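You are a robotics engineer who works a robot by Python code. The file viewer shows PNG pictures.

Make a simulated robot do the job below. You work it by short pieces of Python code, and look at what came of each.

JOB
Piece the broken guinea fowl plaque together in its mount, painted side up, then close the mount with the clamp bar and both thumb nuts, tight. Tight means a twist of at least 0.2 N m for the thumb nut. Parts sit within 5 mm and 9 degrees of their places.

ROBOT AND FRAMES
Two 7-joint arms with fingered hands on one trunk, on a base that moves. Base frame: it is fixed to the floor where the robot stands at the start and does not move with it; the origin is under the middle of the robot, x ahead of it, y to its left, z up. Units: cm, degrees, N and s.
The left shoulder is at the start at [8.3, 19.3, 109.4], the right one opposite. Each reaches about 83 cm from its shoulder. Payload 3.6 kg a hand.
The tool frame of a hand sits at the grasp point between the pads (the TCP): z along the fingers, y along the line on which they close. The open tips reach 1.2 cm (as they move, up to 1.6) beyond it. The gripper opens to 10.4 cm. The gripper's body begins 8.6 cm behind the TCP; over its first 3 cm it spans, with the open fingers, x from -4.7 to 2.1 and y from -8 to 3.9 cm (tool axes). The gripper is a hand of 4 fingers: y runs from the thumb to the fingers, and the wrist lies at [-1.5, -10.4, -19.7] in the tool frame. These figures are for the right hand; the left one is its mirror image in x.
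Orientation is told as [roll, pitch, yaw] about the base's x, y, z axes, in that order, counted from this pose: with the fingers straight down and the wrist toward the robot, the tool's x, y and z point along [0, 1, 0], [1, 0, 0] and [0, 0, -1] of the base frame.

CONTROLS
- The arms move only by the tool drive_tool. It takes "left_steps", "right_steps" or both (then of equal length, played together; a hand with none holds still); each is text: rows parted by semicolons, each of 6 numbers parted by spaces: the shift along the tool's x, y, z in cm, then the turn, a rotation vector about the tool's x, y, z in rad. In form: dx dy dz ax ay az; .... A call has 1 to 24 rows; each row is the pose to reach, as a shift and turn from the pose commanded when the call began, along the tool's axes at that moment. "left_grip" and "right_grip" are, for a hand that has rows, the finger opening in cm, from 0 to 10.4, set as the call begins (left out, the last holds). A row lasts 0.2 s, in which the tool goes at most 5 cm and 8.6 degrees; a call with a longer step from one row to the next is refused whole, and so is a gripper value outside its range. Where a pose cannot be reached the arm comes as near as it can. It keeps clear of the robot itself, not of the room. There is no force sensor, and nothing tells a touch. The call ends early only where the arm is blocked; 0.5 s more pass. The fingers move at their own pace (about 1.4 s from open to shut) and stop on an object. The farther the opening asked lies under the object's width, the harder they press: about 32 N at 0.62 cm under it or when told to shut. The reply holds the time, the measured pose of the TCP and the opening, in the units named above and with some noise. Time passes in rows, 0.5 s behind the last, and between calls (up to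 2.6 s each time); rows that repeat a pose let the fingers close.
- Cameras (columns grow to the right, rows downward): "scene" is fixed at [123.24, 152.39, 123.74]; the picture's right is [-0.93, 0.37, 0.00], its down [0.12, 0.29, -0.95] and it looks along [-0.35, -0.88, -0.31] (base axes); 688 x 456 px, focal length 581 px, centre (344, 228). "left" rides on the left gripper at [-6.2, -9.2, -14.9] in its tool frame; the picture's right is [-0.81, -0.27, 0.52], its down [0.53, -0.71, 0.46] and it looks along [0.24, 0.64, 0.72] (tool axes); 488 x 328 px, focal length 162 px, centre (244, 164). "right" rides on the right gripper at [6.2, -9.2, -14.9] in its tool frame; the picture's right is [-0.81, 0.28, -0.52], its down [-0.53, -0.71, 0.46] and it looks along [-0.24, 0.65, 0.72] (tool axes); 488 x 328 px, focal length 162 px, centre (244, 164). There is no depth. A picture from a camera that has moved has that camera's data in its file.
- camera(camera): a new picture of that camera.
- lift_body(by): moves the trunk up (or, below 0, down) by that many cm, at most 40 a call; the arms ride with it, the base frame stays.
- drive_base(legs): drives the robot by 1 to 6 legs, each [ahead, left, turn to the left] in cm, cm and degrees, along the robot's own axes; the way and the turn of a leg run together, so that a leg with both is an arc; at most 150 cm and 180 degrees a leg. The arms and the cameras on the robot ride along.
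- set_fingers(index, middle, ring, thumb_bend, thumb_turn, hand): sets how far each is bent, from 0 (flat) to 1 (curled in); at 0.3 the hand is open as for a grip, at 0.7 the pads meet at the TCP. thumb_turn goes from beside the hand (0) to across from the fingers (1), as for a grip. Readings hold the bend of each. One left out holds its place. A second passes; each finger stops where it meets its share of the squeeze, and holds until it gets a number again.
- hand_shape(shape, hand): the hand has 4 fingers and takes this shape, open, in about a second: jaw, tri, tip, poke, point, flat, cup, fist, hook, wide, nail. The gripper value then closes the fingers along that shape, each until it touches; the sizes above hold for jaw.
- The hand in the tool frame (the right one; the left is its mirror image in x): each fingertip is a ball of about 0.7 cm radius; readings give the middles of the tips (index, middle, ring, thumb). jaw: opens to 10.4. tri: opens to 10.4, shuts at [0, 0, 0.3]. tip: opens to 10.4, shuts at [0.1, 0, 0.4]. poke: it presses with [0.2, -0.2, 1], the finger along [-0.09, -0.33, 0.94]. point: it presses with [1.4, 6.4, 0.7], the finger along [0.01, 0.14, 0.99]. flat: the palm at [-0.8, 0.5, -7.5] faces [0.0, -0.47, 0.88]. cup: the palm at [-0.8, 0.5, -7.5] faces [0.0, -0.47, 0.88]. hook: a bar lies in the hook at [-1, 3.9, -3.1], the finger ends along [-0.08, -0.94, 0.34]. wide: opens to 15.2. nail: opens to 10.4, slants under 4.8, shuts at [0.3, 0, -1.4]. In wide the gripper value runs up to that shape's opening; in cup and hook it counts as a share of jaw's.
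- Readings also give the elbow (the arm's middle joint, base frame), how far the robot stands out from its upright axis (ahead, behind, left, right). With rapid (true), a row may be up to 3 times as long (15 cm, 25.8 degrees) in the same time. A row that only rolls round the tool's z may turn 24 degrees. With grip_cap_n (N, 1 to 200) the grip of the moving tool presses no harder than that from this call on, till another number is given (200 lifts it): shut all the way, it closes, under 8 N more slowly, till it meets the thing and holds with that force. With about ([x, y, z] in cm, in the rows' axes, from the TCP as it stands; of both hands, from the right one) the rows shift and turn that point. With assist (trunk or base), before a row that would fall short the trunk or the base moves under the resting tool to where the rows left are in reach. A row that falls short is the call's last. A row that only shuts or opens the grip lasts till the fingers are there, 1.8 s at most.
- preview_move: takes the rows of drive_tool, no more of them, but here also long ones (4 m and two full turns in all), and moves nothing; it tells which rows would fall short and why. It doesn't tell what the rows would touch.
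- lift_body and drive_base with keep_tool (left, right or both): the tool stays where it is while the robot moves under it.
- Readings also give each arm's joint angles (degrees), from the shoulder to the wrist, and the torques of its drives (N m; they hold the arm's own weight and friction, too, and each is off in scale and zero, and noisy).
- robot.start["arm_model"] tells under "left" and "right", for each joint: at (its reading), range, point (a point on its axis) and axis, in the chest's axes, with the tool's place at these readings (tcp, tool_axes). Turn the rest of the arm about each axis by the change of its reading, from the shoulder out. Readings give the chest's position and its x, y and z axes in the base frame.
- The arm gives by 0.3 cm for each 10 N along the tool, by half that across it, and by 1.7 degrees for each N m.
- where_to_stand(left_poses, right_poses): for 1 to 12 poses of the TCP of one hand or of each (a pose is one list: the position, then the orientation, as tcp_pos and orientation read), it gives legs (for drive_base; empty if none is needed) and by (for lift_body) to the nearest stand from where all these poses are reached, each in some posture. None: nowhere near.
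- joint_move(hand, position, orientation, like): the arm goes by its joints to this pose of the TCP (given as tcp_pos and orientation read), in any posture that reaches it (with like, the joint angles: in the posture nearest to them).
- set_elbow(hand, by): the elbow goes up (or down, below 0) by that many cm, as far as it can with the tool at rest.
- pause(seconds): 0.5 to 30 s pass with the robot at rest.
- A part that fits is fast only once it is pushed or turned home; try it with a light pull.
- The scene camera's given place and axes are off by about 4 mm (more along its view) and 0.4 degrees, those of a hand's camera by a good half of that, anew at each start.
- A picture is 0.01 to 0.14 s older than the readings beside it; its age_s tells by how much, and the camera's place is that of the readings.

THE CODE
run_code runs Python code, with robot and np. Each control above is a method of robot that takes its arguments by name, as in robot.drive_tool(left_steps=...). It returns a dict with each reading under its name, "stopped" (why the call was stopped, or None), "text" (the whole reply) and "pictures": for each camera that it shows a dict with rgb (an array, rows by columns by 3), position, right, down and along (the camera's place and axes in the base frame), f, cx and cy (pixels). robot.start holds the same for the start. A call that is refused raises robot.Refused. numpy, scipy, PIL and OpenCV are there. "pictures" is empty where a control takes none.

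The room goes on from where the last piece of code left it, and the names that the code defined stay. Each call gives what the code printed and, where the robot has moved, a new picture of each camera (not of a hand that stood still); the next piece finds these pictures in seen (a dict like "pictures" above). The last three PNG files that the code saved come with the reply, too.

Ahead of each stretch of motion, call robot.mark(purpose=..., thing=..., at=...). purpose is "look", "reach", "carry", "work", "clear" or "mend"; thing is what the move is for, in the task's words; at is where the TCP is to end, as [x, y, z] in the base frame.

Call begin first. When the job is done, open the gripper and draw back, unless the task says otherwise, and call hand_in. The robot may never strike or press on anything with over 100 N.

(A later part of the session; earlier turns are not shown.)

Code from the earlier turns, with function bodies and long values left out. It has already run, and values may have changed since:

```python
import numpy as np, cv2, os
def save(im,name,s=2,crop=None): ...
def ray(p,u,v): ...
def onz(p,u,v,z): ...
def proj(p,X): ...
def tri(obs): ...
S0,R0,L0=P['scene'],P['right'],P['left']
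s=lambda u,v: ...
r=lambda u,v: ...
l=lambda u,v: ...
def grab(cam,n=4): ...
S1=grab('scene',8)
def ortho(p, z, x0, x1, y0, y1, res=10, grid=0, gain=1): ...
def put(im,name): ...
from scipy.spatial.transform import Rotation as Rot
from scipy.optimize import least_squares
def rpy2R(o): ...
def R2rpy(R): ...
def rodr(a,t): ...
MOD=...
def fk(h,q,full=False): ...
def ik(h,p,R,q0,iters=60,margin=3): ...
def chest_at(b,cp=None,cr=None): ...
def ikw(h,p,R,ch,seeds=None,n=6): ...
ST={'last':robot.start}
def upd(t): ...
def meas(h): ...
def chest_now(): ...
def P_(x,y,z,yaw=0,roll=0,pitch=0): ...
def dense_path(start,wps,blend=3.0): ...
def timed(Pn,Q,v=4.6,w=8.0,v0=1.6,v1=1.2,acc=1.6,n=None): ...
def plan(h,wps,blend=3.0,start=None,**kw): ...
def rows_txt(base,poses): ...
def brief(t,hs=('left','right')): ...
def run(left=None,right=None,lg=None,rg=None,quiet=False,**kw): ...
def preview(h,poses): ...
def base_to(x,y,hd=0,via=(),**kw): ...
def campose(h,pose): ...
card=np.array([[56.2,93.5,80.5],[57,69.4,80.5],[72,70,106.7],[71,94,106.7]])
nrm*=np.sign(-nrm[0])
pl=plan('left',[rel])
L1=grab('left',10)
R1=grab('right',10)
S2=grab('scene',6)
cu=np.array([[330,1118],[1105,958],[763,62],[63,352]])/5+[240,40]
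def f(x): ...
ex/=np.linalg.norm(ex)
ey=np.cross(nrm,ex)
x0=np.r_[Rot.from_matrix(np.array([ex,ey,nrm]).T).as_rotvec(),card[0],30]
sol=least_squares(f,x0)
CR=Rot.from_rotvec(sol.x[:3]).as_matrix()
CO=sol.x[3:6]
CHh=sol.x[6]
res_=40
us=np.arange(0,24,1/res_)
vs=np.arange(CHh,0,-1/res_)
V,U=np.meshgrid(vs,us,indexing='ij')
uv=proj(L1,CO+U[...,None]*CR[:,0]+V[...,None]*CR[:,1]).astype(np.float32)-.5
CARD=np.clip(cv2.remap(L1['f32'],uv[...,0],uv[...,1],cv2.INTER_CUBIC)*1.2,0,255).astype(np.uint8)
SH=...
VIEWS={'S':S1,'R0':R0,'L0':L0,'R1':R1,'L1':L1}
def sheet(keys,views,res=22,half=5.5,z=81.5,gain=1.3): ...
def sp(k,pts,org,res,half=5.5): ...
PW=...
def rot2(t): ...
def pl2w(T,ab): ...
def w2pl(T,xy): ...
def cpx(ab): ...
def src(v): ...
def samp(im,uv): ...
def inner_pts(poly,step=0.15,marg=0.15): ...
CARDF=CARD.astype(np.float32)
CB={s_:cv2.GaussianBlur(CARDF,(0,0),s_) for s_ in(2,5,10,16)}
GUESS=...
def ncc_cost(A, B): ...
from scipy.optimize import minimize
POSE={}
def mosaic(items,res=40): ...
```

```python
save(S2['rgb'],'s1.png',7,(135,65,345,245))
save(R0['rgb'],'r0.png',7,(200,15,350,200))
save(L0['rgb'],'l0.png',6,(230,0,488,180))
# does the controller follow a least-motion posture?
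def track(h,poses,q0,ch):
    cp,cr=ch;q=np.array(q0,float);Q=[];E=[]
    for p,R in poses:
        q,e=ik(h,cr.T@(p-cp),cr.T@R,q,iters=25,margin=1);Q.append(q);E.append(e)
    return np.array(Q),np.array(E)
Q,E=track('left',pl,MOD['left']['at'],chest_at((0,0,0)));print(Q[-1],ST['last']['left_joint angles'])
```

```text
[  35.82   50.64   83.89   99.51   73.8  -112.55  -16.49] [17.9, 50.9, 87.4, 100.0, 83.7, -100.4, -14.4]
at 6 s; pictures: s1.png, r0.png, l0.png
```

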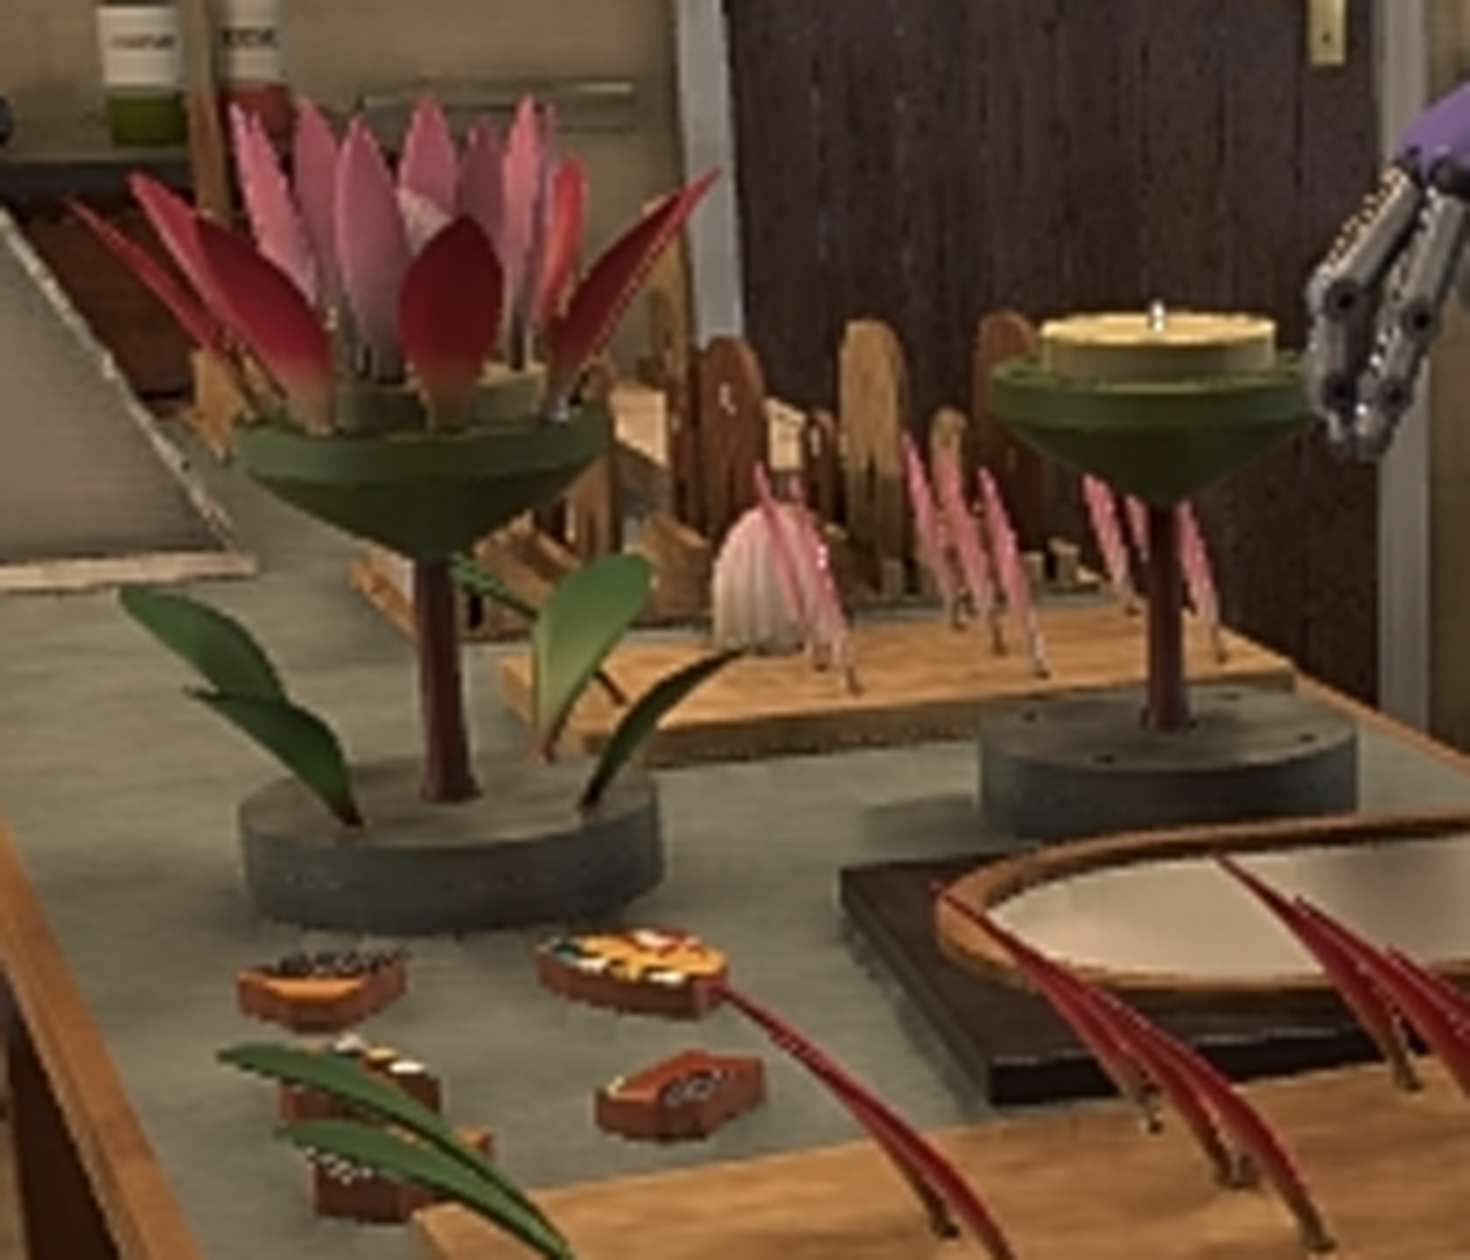

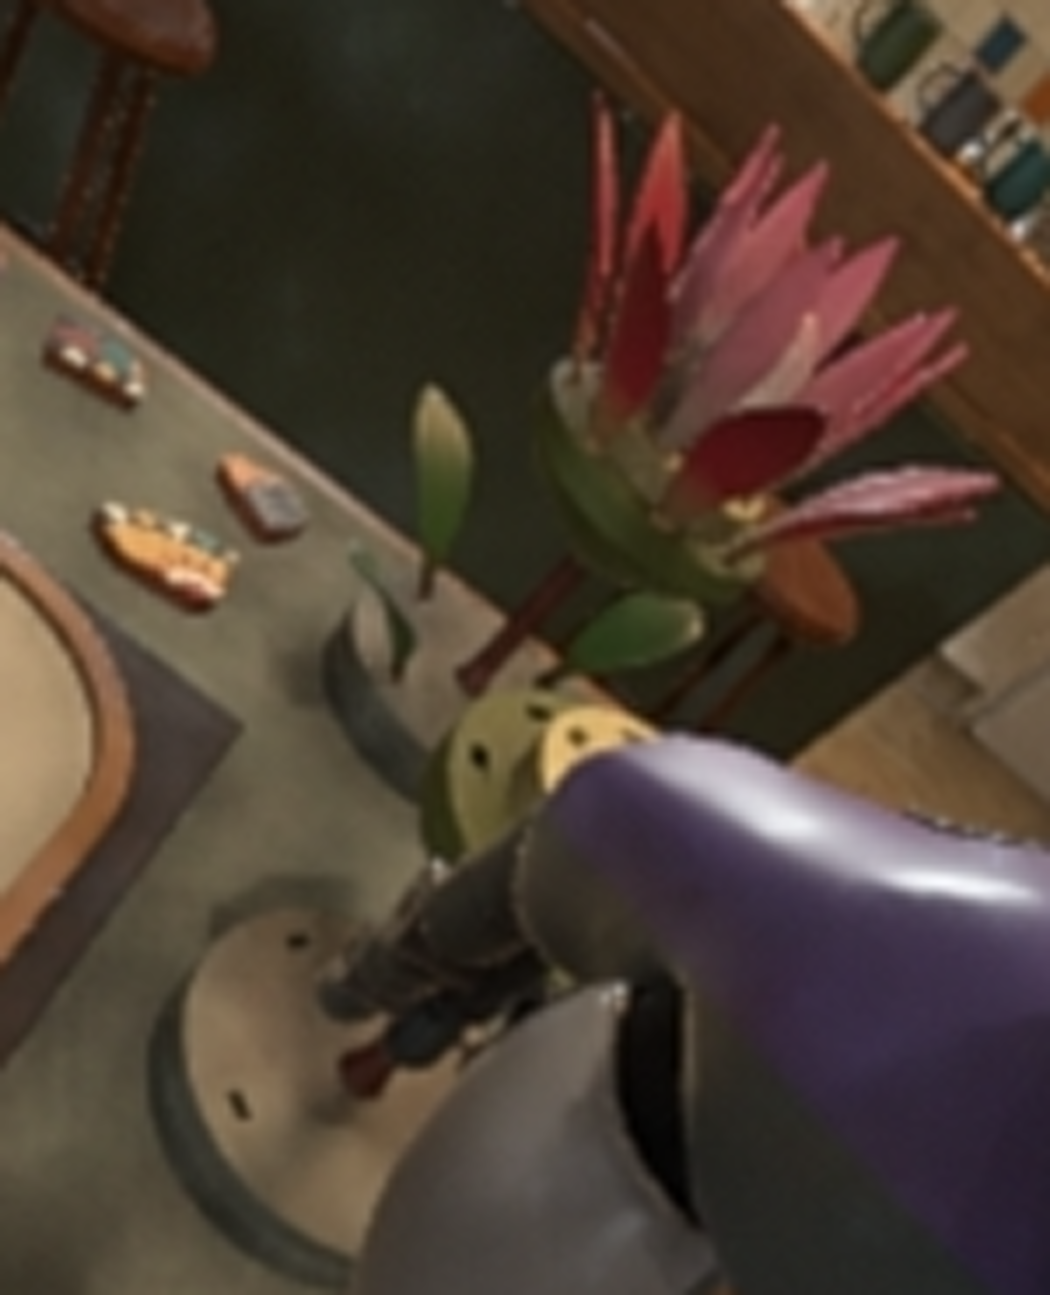

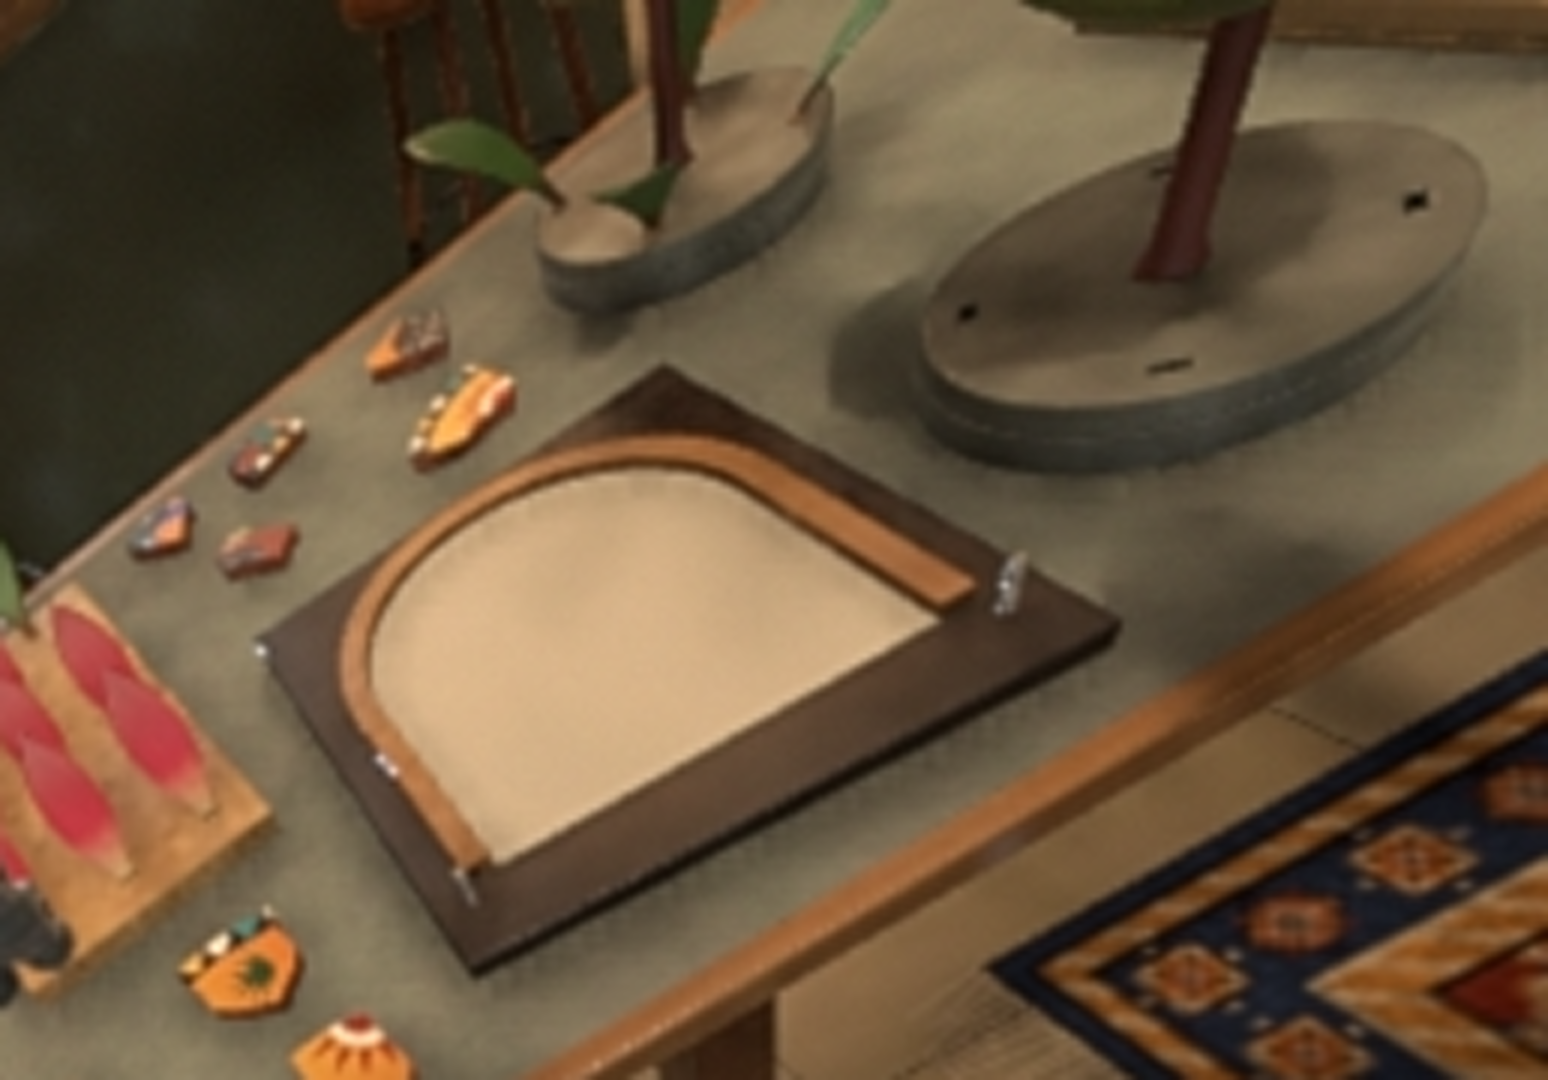

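```python
s7=lambda u,v:(S2,135+u/7,65+v/7); r7=lambda u,v:(R0,200+u/7,15+v/7); l6=lambda u,v:(L0,230+u/6,v/6)
print('stem foot A',tri([s7(1168,726),r7(362,1082),l6(1170,272)]))
print('stem foot B',tri([s7(450,797),r7(470,688),l6(672,162)]))
print('leaf1 tip',tri([s7(187,692),r7(428,385),l6(408,145)]))
print('leaf2 tip',tri([s7(742,652),r7(355,545),l6(680,160)]))
def atline(obs,c):
    o,d=ray(*obs);t=((np.array(c)-o[:2])@d[:2])/(d[:2]@d[:2]);return o+t*d
A_=tri([s7(1168,726),r7(362,1082),l6(1170,272)])[0];B_=tri([s7(450,797),r7(470,688),l6(672,162)])[0]
for u,v in[(1158,303),(990,385),(990,420),(1165,505),(1042,330),(980,735)]: X=atline(s7(u,v),A_[:2]);print('A',X,np.linalg.norm(X[:2]-A_[:2]))
for u,v in[(428,95),(718,172),(68,200),(235,440),(430,560),(240,815)]: X=atline(s7(u,v),B_[:2]);print('B',X,np.linalg.norm(X[:2]-B_[:2]))
r3=lambda u,v:(R1,u,v)
print('board leaf',tri([s7(220,1058),(R1,235,85),(L1,240+828/5,40+160/5)]),tri([s7(278,1133),(R1,213,70)]))
print('petal',tri([s7(1220,855),(R1,215,158)]),tri([s7(935,886),(R1,226,128)]))
print('rim',tri([l6(972,580),r(560,482)]),tri([l6(462,868),r(292,301)]))
```

```text
stem foot A (array([ 68.63, -19.  ,  83.97]), [array([0.2, 0.8]), array([-0.5, -0.6]), array([ 1.7, -1.6])])
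stem foot B (array([100.63, -17.77,  83.98]), [array([0. , 0.4]), array([ 0.2, -0.6]), array([0.6, 0.2])])
leaf1 tip (array([111.49,  -6.05,  91.57]), [array([0.5, 0.5]), array([0.4, 0.1]), array([-0.4,  0. ])])
leaf2 tip (array([89.19, -8.43, 91.57]), [array([ 2.5, -1.5]), array([2.8, 4.5]), array([-6.5,  2.6])])
A [ 68.69 -19.02 102.98] 0.06202359455793443
A [ 75.81 -20.96  99.56] 7.448785236556538
A [ 75.86 -20.97  98.04] 7.503663903858735
A [ 68.59 -18.98  94.18] 0.04023093886457826
A [ 73.55 -20.41 101.88] 5.118505403754922
A [ 76.79 -21.18  84.05] 8.45498293957885
B [ 99.33 -17.59 112.61] 1.3176554601216937
B [ 88.39 -15.23 109.46] 12.500849448242688
B [113.29 -18.51 108.92] 12.67807542934713
B [107.88 -18.42  99.3 ] 7.273189508840136
B [100.67 -17.78  94.07] 0.03864713014968247
B [109.08 -18.47  83.92] 8.473599386760933
board leaf (array([115.03,  36.  ,  89.42]), [array([-1.2,  1. ]), array([-1.2,  0.3]), array([ 1.2, -1.5])]) (array([114.07,  43.92,  89.67]), [array([-0., -0.]), array([-0.,  0.])])
petal (array([82.68, 29.93, 91.18]), [array([-0.4, -0.3]), array([-0.5,  0.3])]) (array([92.48, 31.13, 91.36]), [array([-0.2, -0.2]), array([-0.2,  0.2])])
rim (array([59.49, -2.42, 84.28]), [array([0.5, 0.5]), array([ 0.4, -0.6])]) (array([61.94, 20.58, 82.71]), [array([0.2, 0.3]), array([ 0.4, -0.4])])
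at 6 s; pictures: none, as the robot has not moved
```

```python
put(np.hstack([ortho(L0,5,-20,70,-50,60,7,10,1.6),ortho(R0,5,-20,70,-50,60,7,10,1.6)]),'o2.png')
save(S2['rgb'],'s1.png',4,(330,0,688,330))
print(ST['last']['stands out'])
for nm,lp,rp in [('q',[[96.7,1,82,0,0,0]],None),('q-40',[[96.7,1,82,0,0,-40]],None),('q r',None,[[96.7,1,82,0,0,0]]),('o',[[108,-1,82,0,0,-45]],None),('o r',None,[[108,-1,82,0,0,-20]]),('m r',None,[[109,21,82,0,0,0]]),('m l',[[109,21,82,0,0,-30]],None),('n r',None,[[109,11,82,0,0,0]]),('p r',None,[[98,17,82,0,0,0]]),('g',[[103,58,82,0,0,0]],None)]:
    kw={}
    if lp: kw['left_poses']=lp
    if rp: kw['right_poses']=rp
    try: print(nm, robot.where_to_stand(**kw)['text'].replace('\n',' '))
    except Exception as e: print(nm,'ERR',e)
```

```text
[54.5, 27.9, 66.8, 44.2]
q legs: [[7.5, -45.0, 0.0]] by: 0.0
q-40 legs: [[7.5, 0.0, 0.0], [0.0, 0.0, -60.0]] by: -10.0
q r legs: [[15.0, 7.5, 0.0]] by: 0.0
o legs: [[30.0, -60.0, 0.0]] by: 10.0
o r legs: [[22.5, 7.5, 0.0], [0.0, 0.0, 15.0]] by: 0.0
m r legs: [[22.5, 7.5, 0.0]] by: 0.0
m l legs: [[7.5, 0.0, 0.0], [0.0, 0.0, -60.0]] by: -10.0
n r legs: [[22.5, 7.5, 0.0]] by: 0.0
p r legs: [[7.5, 0.0, 0.0]] by: -10.0
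g legs: [[15.0, 7.5, 0.0]] by: 0.0
at 6 s; pictures: scene, o2.png, s1.png
```

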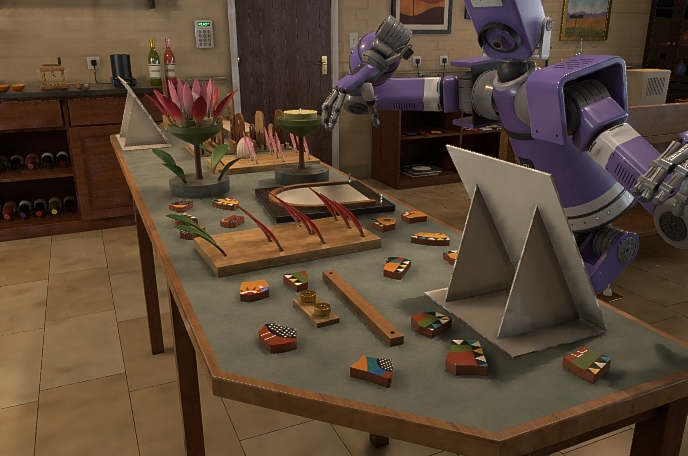

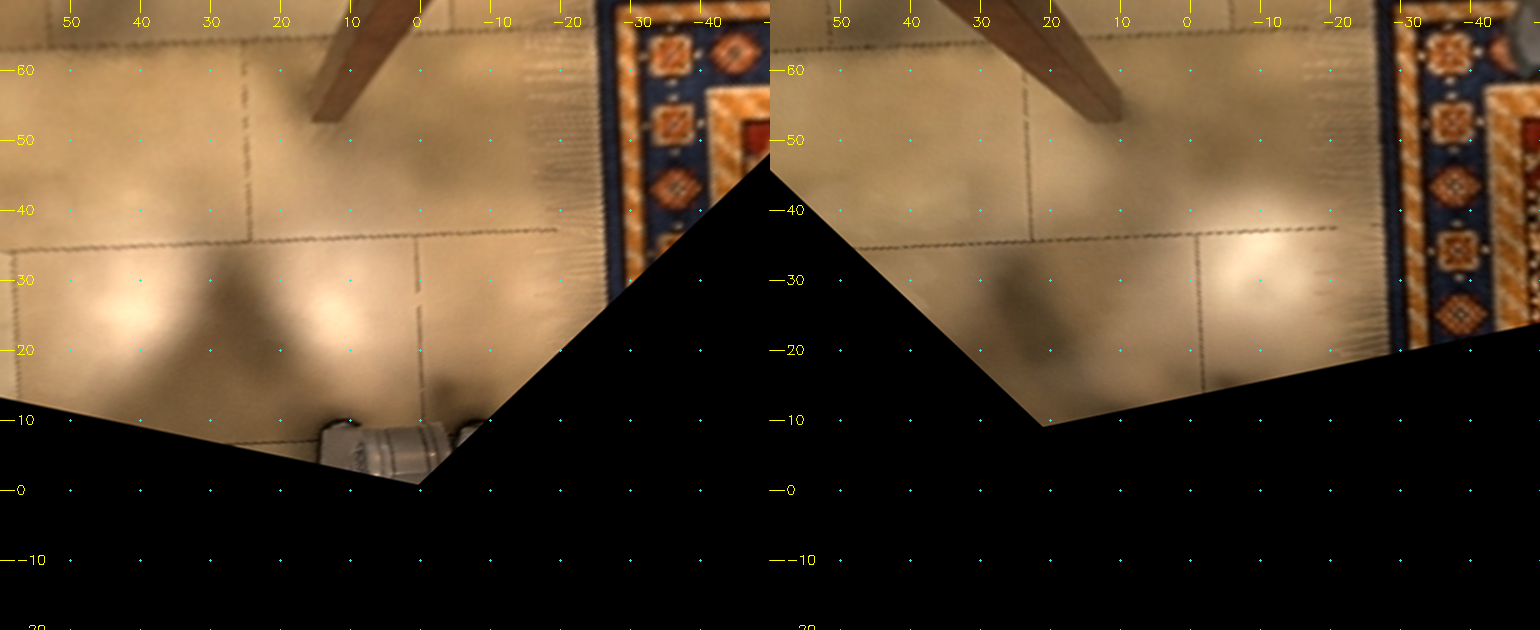

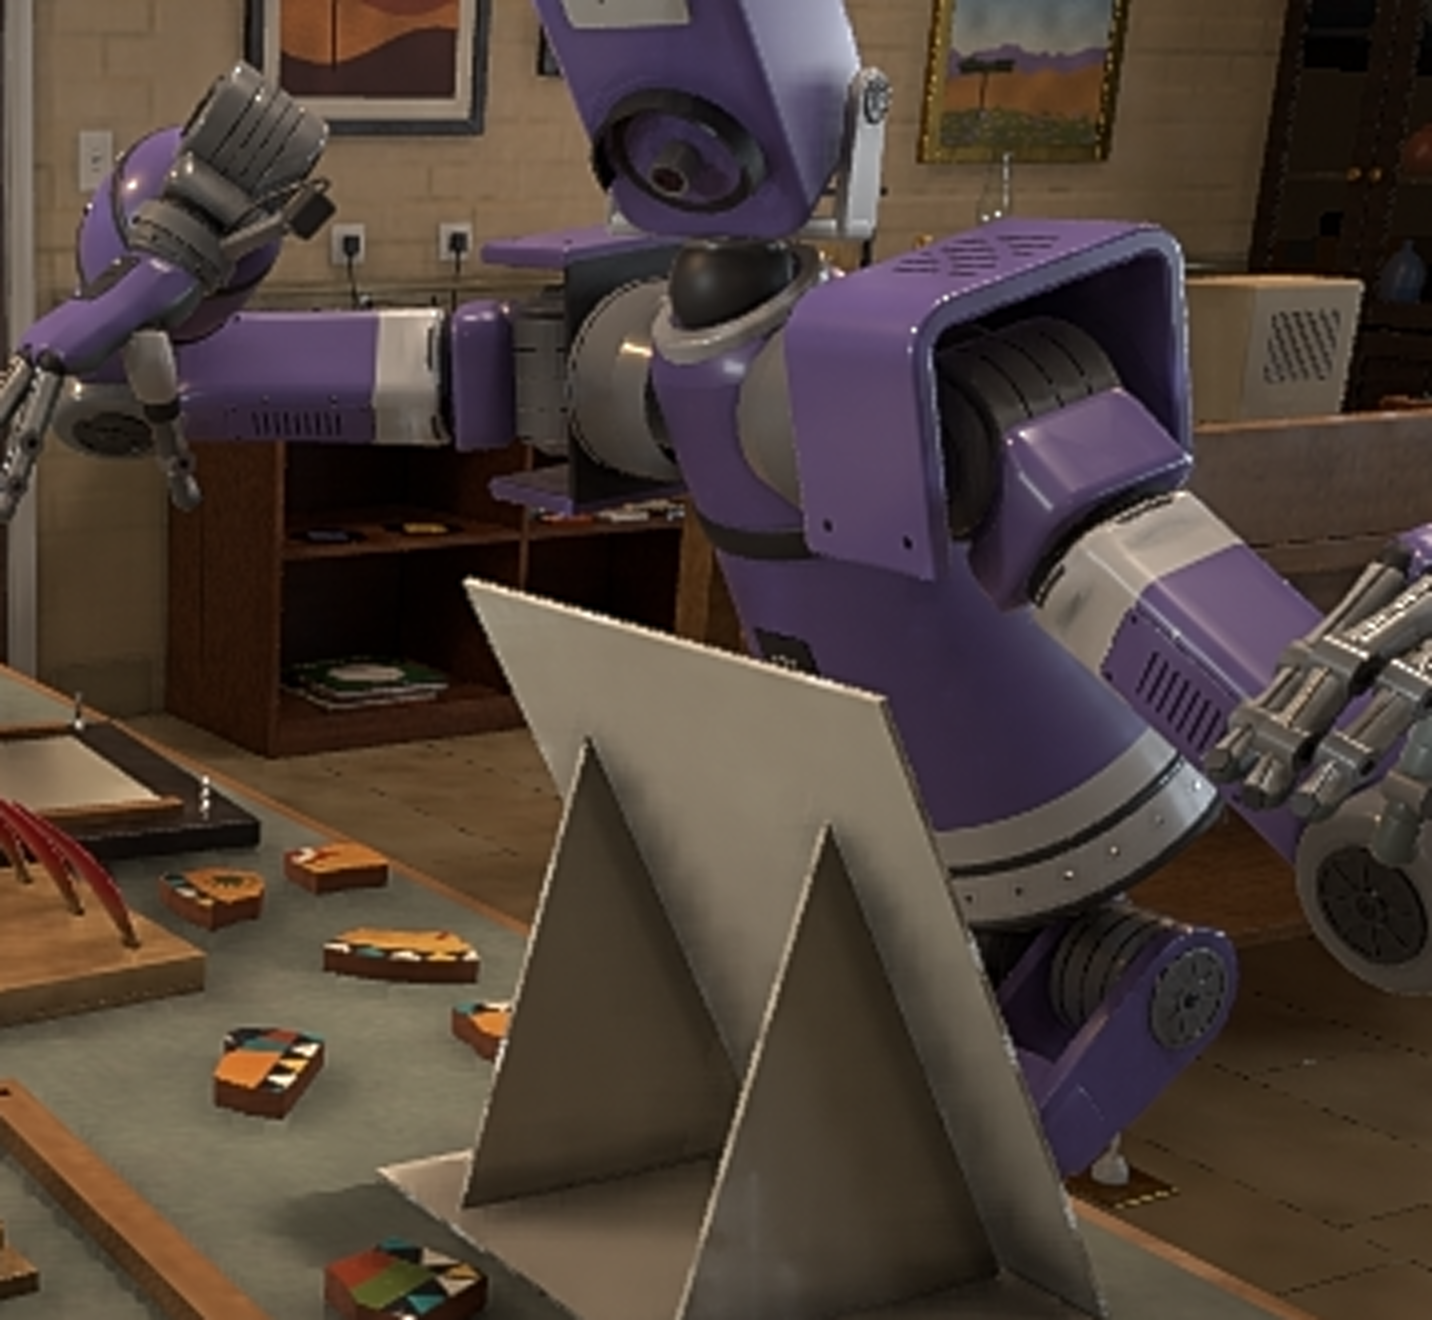

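```python
def box_sd(X,lo,hi):
    d=np.maximum(np.array(lo)-X,X-np.array(hi)); return np.linalg.norm(np.maximum(d,0),axis=-1)+np.minimum(d.max(-1),0)
def rev_sd(X,c,prof):
    rr=np.linalg.norm(X[...,:2]-c,axis=-1);Pz=np.stack([rr,X[...,2]],-1);prof=np.array(prof,float)
    best=np.full(rr.shape,1e9)
    for a,b in zip(prof[:-1],prof[1:]):
        t=np.clip(((Pz-a)@(b-a))/((b-a)@(b-a)),0,1);best=np.minimum(best,np.linalg.norm(Pz-a-t[...,None]*(b-a),axis=-1))
    ins=(rr<np.interp(X[...,2],prof[:,1],prof[:,0],left=0,right=0))
    return np.where(ins,-best,best)
def seg_sd(X,a,b):
    a=np.array(a,float);b=np.array(b,float);t=np.clip(((X-a)@(b-a))/((b-a)@(b-a)),0,1);return np.linalg.norm(X-a-t[...,None]*(b-a),axis=-1)
def obst(X):
    o={}
    o['table']=box_sd(X,[50,-120,74],[116,108,80])
    o['mount']=box_sd(X,[55.5,-7,80],[88.5,23,83.5])
    o['A']=rev_sd(X,np.array([68.6,-19]),[(8.5,80),(8.5,84),(1,84.1),(1,94),(7.6,98),(7.6,99.6),(5.2,99.7),(5.2,102),(0,103)])
    o['B']=np.minimum.reduce([rev_sd(X,np.array([100.6,-17.8]),[(8.5,80),(8.5,84),(1,84.1),(1,94),(7.6,98),(7.6,100),(12.9,109.5),(7,113),(0,113.1)]),
        seg_sd(X,[105.3,-12.8,84],[107.5,-10.3,89])-1.8,seg_sd(X,[107.5,-10.3,89],[111.5,-6,91.5])-1.5,seg_sd(X,[95.8,-13,84],[93.3,-10.8,89])-1.8,seg_sd(X,[93.3,-10.8,89],[89,-6.8,91.5])-1.5])
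    o['petals']=np.minimum(box_sd(X,[72,26.8,80],[109.6,48,82.1]),np.maximum(box_sd(X,[74.5,27.3,80],[116,47.3,91.8]),(X-[75,0,84.5])@np.array([-.72,0,.69])))
    Lc=(X-CO)@CR
    o['card']=np.minimum(box_sd(Lc,[0,0,-0.5],[24,30,0]),np.maximum(box_sd(X,[56,74,80],[73.8,91,101]),Lc[...,2]))
    o['card']=np.minimum(o['card'],box_sd(X,[56,69.4,80],[74.6,93.8,80.5]))
    return o
HS=np.array([[-1.3,0.5,-9.5,3.8],[-1.3,-4.5,-10.5,3.8],[-1.5,-7,-15,4.3],[-1.5,-10.4,-19.7,5.0],[-1.5,-12.5,-22.5,5.0],[6.2,-9.2,-14.9,2.6],[3,-8,-14,2],[-1.2,3.6,-5.5,3.2],[0,-4.5,-5,1.8]])
def hand_spheres(h,pose):
    S=HS.copy()
    if h=='left': S[:,0]*=-1
    return np.c_[S[:,:3]@pose[1].T+pose[0],S[:,3]]
def arm_spheres(h,q,ch):
    p,R,pts,axs=fk(h,q,True);cp,cr=ch
    sh,el,wr=[cr@pts[i]+cp for i in(1,3,5)]
    L=[np.r_[wr+(el-wr)*t,r_] for t,r_ in[(.2,4.8),(.38,7),(.52,7),(.75,5),(1,6.8)]]+[np.r_[el+(sh-el)*t,r_] for t,r_ in[(.3,5.5),(.6,5.5),(1,11)]]
    return np.r_[hand_spheres(h,(cr@p+cp,cr@R)),L],el
def clear(S):
    o=obst(S[:,:3]);k=min(o,key=lambda k:(o[k]-S[:,3]).min());d=o[k]-S[:,3];return round(float(d.min()),1),k,int(d.argmin())
def check(h,poses,q0=None,ch=None,verbose=True):
    ch=ch or chest_now();q0=ST['last'][h+'_joint angles'] if q0 is None else q0
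    Q,E=track(h,poses,q0,ch);cl=[clear(arm_spheres(h,q,ch)[0]) for q in Q];i=int(np.argmin([c[0] for c in cl]))
    if verbose: print('check',h,'rows',len(poses),'ikerr',round(E.max(),2),'minclear',cl[i],'row',i,'end',cl[-1],'q',Q[-1].round(),'elbow',arm_spheres(h,Q[-1],ch)[1].round())
    return Q,E,cl
VX=dict(qd=(278,103),qc=(612,68),cb=(868,312),bn=(900,580),nk=(900,825),de=(60,418),ej=(60,730),BL=(60,1008),BR=(900,1008),jl=(215,1008),lf=(455,1008),fk=(680,1008),
 qda=(327,235),qag=(510,272),qgc=(565,235),gcb=(725,358),gbim=(658,510),agm=(505,440),aom=(420,465),dao=(285,405),doe=(212,448),oeh=(260,678),ehj=(243,725),omh=(415,610),mih=(525,690),ihp=(528,712),bin=(762,595),inp=(712,750),npk=(728,812),pkf=(675,905),hplf=(478,842),hjl=(278,808))
def ab_(px): px=np.asarray(px,float); return np.stack([(1008-px[...,1])/40,(480-px[...,0])/40],-1)
def arc(p0,p1,n=7):
    a=[np.arctan2(x[1],x[0]-13.5) for x in(p0,p1)]; t=np.linspace(a[0],a[1],n); return np.c_[13.5+10.5*np.cos(t),10.5*np.sin(t)]
def mk(*names):
    out=[]
    for n in names:
        if isinstance(n,tuple): out+=list(arc(ab_(VX[n[0]]) if n[0] in VX else np.array([13.5,10.5*n[0]]),ab_(VX[n[1]]) if n[1] in VX else np.array([13.5,10.5*n[1]])))
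        else: out.append(ab_(VX[n]))
    return np.array(out)
POLY=dict(q=mk(('qd','qc'),'qgc','qag','qda'),c=mk(('qc','cb'),'gcb','qgc'),d=mk(('de','qd'),'qda','dao','doe'),a=mk('qda','qag','agm','aom','dao'),g=mk('qag','qgc','gcb','gbim','agm'),
 b=mk(('cb',-1),'bn','bin','gbim','gcb'),o=mk('doe','dao','aom','omh','oeh'),e=mk((1,'de'),'doe','oeh','ehj','ej'),m=mk('aom','agm','gbim','mih','omh'),i=mk('gbim','bin','inp','ihp','mih'),
 n=mk('bin','bn','nk','npk','inp'),h=mk('oeh','omh','mih','ihp','hplf','hjl','ehj'),p=mk('ihp','inp','npk','pkf','hplf'),j=mk('ej','ehj','hjl','jl','BL'),k=mk('npk','nk','BR','fk','pkf'),l=mk('hjl','hplf','lf','jl'),f=mk('hplf','pkf','fk','lf'))
def centroid(P):
    x,y=P.T;x1,y1=np.roll(x,-1),np.roll(y,-1);c=x*y1-x1*y;return np.array([((x+x1)*c).sum(),((y+y1)*c).sum()])/(3*c.sum())
for k in POLY: print(k,centroid(POLY[k]),round(cv2.contourArea(POLY[k].astype(np.float32)),1),end='; ')
print()
print('bench',onz(S2,608,297,0),onz(S2,597,290,0))
# reach test of the controller from here
for tp in [P_(96.7,1,82,-20),P_(94,1,82,0),P_(62,8,84,0),P_(62,8,84,90),P_(70,8,84,-90),P_(70,8,84,-120),P_(70,8,84,150)]:
    pl=plan('right',[tp]);print(tp[0],R2rpy(tp[1]),preview('right',pl).split('\n')[0][:250]);check('right',pl)
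```

```text
q [21.43  0.76] 34.5; c [19.57 -5.62] 30.5; d [17.77  6.83] 35.5; a [16.43  1.87] 24.5; g [15.85 -3.03] 24.1; b [13.6  -7.94] 31.3; o [11.86  4.07] 24.8; e [10.53  8.3 ] 32.6; m [11.41 -0.89] 23.4; i [ 9.09 -4.34] 20.6; n [ 7.49 -8.43] 24.1; h [6.93 2.27] 28.3; p [ 5.06 -3.2 ] 19.8; j [3.65 8.09] 33.4; k [ 2.29 -7.81] 25.2; l [2.24 3.19] 25.6; f [ 1.68 -2.08] 17.9; 
bench [-98.1  -44.42   0.  ] [-99.38 -53.01   0.  ]
[96.7  1.  82. ] [  0.   0. -20.] every row is in reach
check right rows 12 ikerr 0.0 minclear (3.4, 'mount', 8) row 10 end (3.4, 'B', 1) q [ 103.   35.  -58.   48. -134.   60. -148.] elbow [ 57.   2. 102.]
[94.  1. 82.] [0. 0. 0.] every row is in reach
check right rows 11 ikerr 0.02 minclear (1.3, 'B', 1) row 10 end (1.3, 'B', 1) q [ 100.   43.  -59.   57. -117.   56. -171.] elbow [ 55.  -2. 101.]
[62.  8. 84.] [0. 0. 0.] right hand would fall short: row 5, 6, 7, 8, 9 (row 5: joint 4 at its end (1 is at the shoulder); short by 2.7 cm and 0.0 degrees; the last pose is in reach with the trunk moved by 5.0 cm; with assist the robot looks for a place from which the rows a
check right rows 9 ikerr 1.16 minclear (2.6, 'mount', 7) row 8 end (2.6, 'mount', 7) q [  68.   98.  -52.  143. -133.   53. -117.] elbow [ 32. -13. 112.]
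[62.  8. 84.] [ 0.  0. 90.] right hand would fall short: row 7, 8, 9, 10, 11, 12, 13, 14 (row 7: joint 7 at its end (1 is at the shoulder); short by 0.7 cm and 2.0 degrees; another posture of the arm reaches the last pose; with assist the robot looks for a place from which the 
check right rows 14 ikerr 14.75 minclear (3.6, 'mount', 7) row 13 end (3.6, 'mount', 7) q [ 169.   67. -146.  143. -108.   52. -171.] elbow [ 43. -10. 117.]
[70.  8. 84.] [  0.   0. -90.] every row is in reach
check right rows 14 ikerr 0.02 minclear (2.8, 'mount', 7) row 13 end (2.8, 'mount', 7) q [ 121.   53.  -99.  115. -113.  114.  -31.] elbow [ 52.  -5. 108.]
[70.  8. 84.] [   0.    0. -120.] every row is in reach
check right rows 17 ikerr 0.01 minclear (2.8, 'mount', 7) row 16 end (2.8, 'mount', 7) q [ 128.   47. -107.  102.  -94.  113.   -7.] elbow [ 55.  -3. 111.]
[70.  8. 84.] [  0.   0. 150.] right hand would fall short: row 8, 9, 10, 11, 12, 13, 14, 15, 16, 17, 18, 19, 20, 21 (row 8: joint 7 at its end (1 is at the shoulder); short by 1.7 cm and 9.0 degrees; another posture of the arm reaches the last pose; with assist the robot looks fo
check right rows 21 ikerr 28.49 minclear (4.9, 'mount', 7) row 19 end (5.5, 'mount', 7) q [ 169.   37. -146.  143. -132.   48. -171.] elbow [ 51.   0. 126.]
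at 6 s; pictures: scene
```

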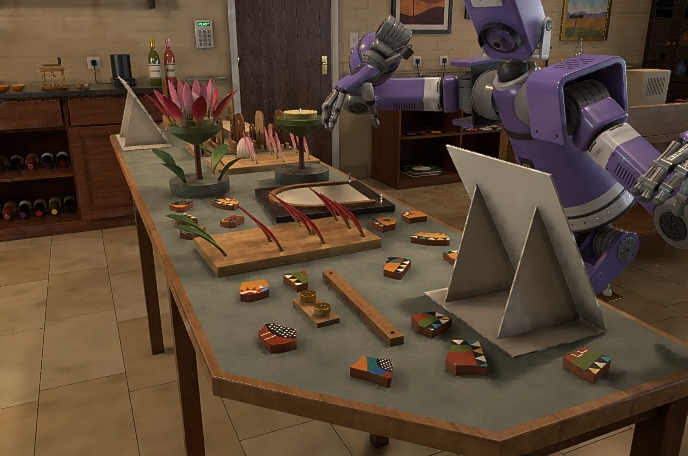

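```python
def rotv(a,t): return Rot.from_rotvec(np.outer(np.atleast_1d(t),a)).as_matrix()
def angabout(a,u,v):
    u=u-np.outer(u@a,a) if u.ndim>1 else u-(u@a)*a; v=v-np.outer(v@a,a) if v.ndim>1 else v-(v@a)*a
    return np.arctan2(np.cross(u,v)@a,(u*v).sum(-1))
def decomp(R,a,b,c,sg):
    A=a@c;B=a@np.cross(b,c);val=np.einsum('i,nij,j->n',a,R,c)
    be=np.arctan2(B,A)+sg*np.arccos(np.clip(val/np.hypot(A,B),-1,1))
    Rb=rotv(b,be);al=angabout(a,Rb@c,R@c)
    ga=-angabout(c,np.einsum('nji,j->ni',Rb,a),np.einsum('nji,j->ni',R,a))
    return np.degrees(np.c_[al,be,ga])
PSI=np.radians(np.arange(-180,180,6.))
def allsol(h,pose,ch,margin=4):
    m=MOD[h];cp,cr=ch;p=cr.T@(pose[0]-cp);R=cr.T@pose[1];S=m['pt'][1];W0=m['pt'][5];E0=m['pt'][3]
    Rt=R@m['R'].T;W=p+Rt@(W0-m['tcp']);d=np.linalg.norm(W-S)
    if 'tab' not in m:
        g=np.linspace(12,146,600);m['tab']=(g,np.linalg.norm(rotv(m['ax'][3],np.radians(g-m['at'][3]))@(W0-E0)+E0-S,axis=1))
    g,dd=m['tab']
    if d>dd[0] or d<dd[-1]: return np.zeros((0,7)),np.zeros((0,3)),None
    q4=np.interp(-d,-dd,g);R4=rotv(m['ax'][3],np.radians(q4-m['at'][3]))[0];w=R4@(W0-E0)+E0-S;n=(W-S)/d;w/=np.linalg.norm(w)
    cx=np.cross(w,n);U0=Rot.from_rotvec(cx/np.linalg.norm(cx)*np.arctan2(np.linalg.norm(cx),w@n)).as_matrix()
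    U=rotv(n,PSI)@U0;Rw=np.transpose(U@R4,(0,2,1))@Rt;El=(U@(E0-S)+S)@cr.T+cp
    Qs=[];Es=[]
    for s1 in(1,-1):
        d1=decomp(U,*m['ax'][:3],s1)
        for s2 in(1,-1):
            d2=decomp(Rw,*m['ax'][4:],s2);Q=np.c_[d1,np.full(len(U),q4-m['at'][3]),d2]+m['at'];Q=(Q+180)%360-180
            ok=((Q>m['rng'][:,0]+margin)&(Q<m['rng'][:,1]-margin)).all(1);Qs.append(Q[ok]);Es.append(El[ok])
    return np.vstack(Qs),np.vstack(Es),(cr@S+cp,cr@W+cp)
def allclear(h,pose,ch,ign=('mount',)):
    Q,El,sw=allsol(h,pose,ch)
    if len(Q)==0: return Q,El,np.zeros(0)
    sh,wr=sw;H=hand_spheres(h,pose);o=obst(H[:,:3]);ch_=min((o[k]-H[:,3]).min()+(3 if k in('table','mount') else 0) for k in o)
    tt=np.array([.2,.38,.52,.75,1]);X=np.concatenate([wr+(El-wr)[:,None]*tt[None,:,None],El[:,None]+(sh-El)[:,None]*np.array([.3,.6])[None,:,None]],1);rr=np.array([4.8,7,7,5,6.8,5.5,5.5])
    o=obst(X);c=np.min([(v-rr).min(1) for v in o.values()],0)
    return Q,El,np.minimum(c,ch_)
q_,e_,_=allsol('right',meas('right'),chest_now(),0);i=np.abs(q_-ST['last']['right_joint angles']).sum(1).argmin();print(q_[i],e_[i])
MOUNT=np.array([61.3,8.3,-3.0])
def yawmap(h,xy,z,b,step=10):
    ch=chest_at(b);r1='';r2=''
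    for yaw in range(-180,181,step):
        Q,El,c=allclear(h,P_(xy[0],xy[1],z,yaw),ch)
        sg=1 if h=='right' else -1
        out=[]
        for cf in(1,-1):
            mm=(Q[:,5]*cf*sg>0)&(El[:,2]>98)&(Q[:,1]>5) if len(Q) else np.zeros(0,bool)
            if not mm.any(): out.append('.')
            else:
                n=(c[mm]>2).sum(); out.append('x' if n==0 else ('+' if n<4 else '#'))
        r1+=out[0]+('|' if yaw in(-100,-10,80) else '');r2+=out[1]+('|' if yaw in(-100,-10,80) else '')
    return r1+'   '+r2
CUR={k:pl2w(POSE[k],centroid(POLY[k])) for k in POSE};CUR['d']=np.array([62,59.]);CUR['n']=np.array([108.5,11.2])
TG={k:pl2w(MOUNT,centroid(POLY[k])) for k in POLY}
DY={k:round(float((MOUNT[2]-POSE[k][2]+180)%360-180)) for k in POSE};DY['d']=None
for b in[(24,38,0),(38,45,0)]:
    print('BASE',b)
    for k in 'qcdagboeminhpjklf':
        print(k,'%5s'%DY[k],'pick ',yawmap('right',CUR[k],81.8,b));print(' '*7,'place',yawmap('right',TG[k]-[1.5,0],83.8,b))
```

```text
[ 116.4    37.89  -51.48  126.44 -113.78  114.8  -108.39] [ 57.67   0.73 108.22]
BASE (24, 38, 0)
q   -27 pick  .........|...######|xxx......|..........   .........|...######|xxx......|..........
        place ..+######|#########|#########|#####.....   ..+######|#########|#########|#####.....
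c  -100 pick  .........|.........|.########|#########.   .........|.........|.########|#########.
        place +++######|#########|####xxxx#|#xxxx....+   +.+######|#########|####xxxx#|#xxxx....+
d  None pick  .........|.........|.........|..........   .........|.........|.........|..........
        place #########|#########|####+####|##########   #+...+###|#########|#########|##########
a   -18 pick  #########|##++.....|.........|##########   #########|##+......|.........|##########
        place #########|#########|###+#####|##########   #+...+###|#########|#########|##########
g   -24 pick  .........|.........|.........|..........   .........|.........|.........|..........
        place #########|#########|#########|##########   #....####|#########|#########|##########
b   -90 pick  ########+|#########|#########|##########   ########.|...######|#########|##########
        place #########|#########|###xxxxxx|xxxxxx####   +...#####|#########|###xxxxxx|xxxxxx###+
o   -48 pick  .........|.........|.........|..........   .........|.........|.........|..........
        place #########|#########|#########|##########   ####...+#|#########|#########|##########
e   -50 pick  .........|.........|.........|..........   .........|.........|.........|..........
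        place #########|#########|#########|##########   ####+...+|#########|#########|##########
m    94 pick  .........|.........|.........|..........   .........|.........|.........|..........
        place #########|#########|###+#####|##########   ###....##|#########|#########|##########
i    11 pick  .........|.........|.........|..........   .........|.........|.........|..........
        place #########|#########|######xxx|xxxxx#####   ###...+##|#########|######xxx|xxxxx#####
n    65 pick  .........|.........|.........|..........   .........|.........|.........|..........
        place #########|#########|#####xxxx|xxxxxxxx##   ##...+###|#########|#####xxxx|xxxxxxxx##
h   157 pick  .........|.........|.........|..........   .........|.........|.........|..........
        place #########|######...|#########|##########   #####...+|######...|#########|##########
p  -150 pick  .........|....#####|##+##....|..........   .........|....#####|#####....|..........
        place #########|#####...#|#########|##########   ####....#|#####...#|#########|##########
j   -69 pick  .........|.........|.........|..........   .........|.........|.........|..........
        place #########|####.....|....#+###|##########   #######..|.+##.....|....#####|##########
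k    62 pick  .........|.........|.........|..........   .........|.........|.........|..........
        place #########|###.....#|#######xx|xxxxxxxxx#   ###....##|###.....#|#######xx|xxxxxxxxx#
l    63 pick  .........|.........|.........|..........   .........|.........|.........|..........
        place #########|##.......|...######|##########   ######...|.#.......|...######|##########
f   166 pick  .........|.........|.........|..........   .........|.........|.........|..........
        place #########|##.......|..#######|##########   #####....|##.......|..#######|##########
BASE (38, 45, 0)
q   -27 pick  .....####|#########|xxxxxxxx.|..........   .....####|#########|xxxxxxxx.|..........
        place #########|#########|#########|##########   ##....###|#########|#########|##########
c  -100 pick  ####.....|.........|.........|....######   ####.....|.........|.........|....######
        place #########|#########|####xxxx#|#xxxxxxx##   #..++####|#########|####xxxx#|#xxxxxxx##
d  None pick  .........|.........|.......+#|##+.##....   .........|.........|.......+#|######....
        place #########|###......|.########|##########   #####...+|###......|.########|##########
a   -18 pick  .........|.........|.........|..........   .........|.........|.........|..........
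        place #########|###......|#########|##########   ###+...##|###......|#########|##########
g   -24 pick  .........|.........|.........|..........   .........|.........|.........|..........
        place #########|#########|#########|##########   ##....###|#########|#########|##########
b   -90 pick  #########|.........|.........|...#######   #########|.........|.........|...#######
        place #########|#########|###xxxxxx|xxxxxx####   #...+####|#########|###xxxxxx|xxxxxx####
o   -48 pick  .........|..xxxxxxx|x........|..........   .........|..xxxxxxx|x........|..........
        place #########|.........|...######|##########   #####....|.........|...######|##########
e   -50 pick  .........|.........|...######|#+####....   .........|.........|...######|######....
        place ########.|.........|.....####|##########   #######..|.........|.....####|##########
m    94 pick  .........|..xxxxxx#|##.xxx...|..........   .........|..xxxxxx#|###xxx...|..........
        place #########|.........|.########|##########   ###+...+#|.........|.########|##########
i    11 pick  .........|.........|.........|..........   .........|.........|.........|..........
        place #########|.........|######xxx|xxxxx#####   ##+...+##|.........|######xxx|xxxxx#####
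n    65 pick  .........|.########|#.###....|..........   .........|.########|#####....|..........
        place #########|.......##|#####xxxx|xxxxxxxx##   #+...+###|.......##|#####xxxx|xxxxxxxx##
h   157 pick  .........|.........|.........|..........   .........|.........|.........|..........
        place ######...|.........|....#####|##########   #####....|.........|....#####|##########
p  -150 pick  ....#xxxx|xx#######|#########|###.......   ....#xxxx|xx#######|#########|###.......
        place ######...|.........|.########|##########   ###+.....|.........|.########|##########
j   -69 pick  .........|.........|.........|..........   .........|.........|.........|..........
        place ####.....|.........|........#|##########   ####.....|.........|........#|##########
k    62 pick  .........|.........|.........|..........   .........|.........|.........|..........
        place ######...|........#|#######xx|xxxxxxxxx#   ##.......|........#|#######xx|xxxxxxxxx#
l    63 pick  .........|.........|.........|..........   .........|.........|.........|..........
        place ####.....|.........|.....####|##########   ####.....|.........|.....####|##########
f   166 pick  .........|.........|..###xxxx|x.........   .........|.........|..###xxxx|x.........
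        place ####.....|.........|...######|##########   ####.....|.........|...######|##########
at 6 s; pictures: none, as the robot has not moved
```

```python
robot.mark(purpose='reach',thing='top shard of the plaque (sun and border)',at=[96.7,1,82])
t=upd(robot.hand_shape(shape='tri',hand='right'));print(t['text'])
R2=grab('right',3);S3=grab('scene',3)
save(R2['rgb'],'r0.png',4,(170,90,400,300));save(S3['rgb'],'s1.png',8,(310,10,430,140))
```

```text
time: 7.2
left_tcp_pos: [53.35, 96.58, 101.69]
left_orientation: [-14.7, -22.1, 11.5]
left_opening: 10.35
left_shape: jaw
left_bend: [0.3, 0.3, 0.3, 0.3, 0.97]
left_fingertips: [[-0.64, 5.79, 0.3], [1.02, 5.88, 0.42], [2.78, 5.99, 0.03], [0.01, -5.93, 0.24]]
left_joint angles: [17.9, 50.9, 87.4, 100.0, 83.7, -100.4, -14.4]
left_joint torques: [0.03, 11.82, 1.65, 2.85, 0.6, 0.89, -0.13]
left_elbow: [28.05, 83.21, 92.82]
right_tcp_pos: [70.48, 26.59, 103.87]
right_orientation: [0.0, 0.0, -0.5]
right_opening: 10.22
right_shape: tri
right_bend: [0.31, 0.3, 0.92, 0.3, 0.97]
right_fingertips: [[0.9, 5.8, 0.26], [-0.87, 5.87, 0.41], [-2.55, -0.74, -5.06], [-0.06, -5.83, 0.13]]
right_joint angles: [116.5, 38.0, -51.3, 126.4, -113.7, 114.8, -108.5]
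right_joint torques: [13.12, 0.76, 5.54, -1.14, -0.6, -0.16, 0.08]
right_elbow: [57.67, 0.62, 108.15]
trunk travel left (down, up): [-32.5, 21.1]
robot x, y, heading: [23.83, 37.89, -0.6]
stands out: [54.5, 27.9, 66.8, 44.2]
chest position: [30.32, 37.66, 110.49]
chest axes: [[0.8389, -0.0079, -0.5443], [0.0094, 1.0, 0.0], [0.5443, -0.0051, 0.8389]]
at 7 s; pictures: scene, r0.png, s1.png
```

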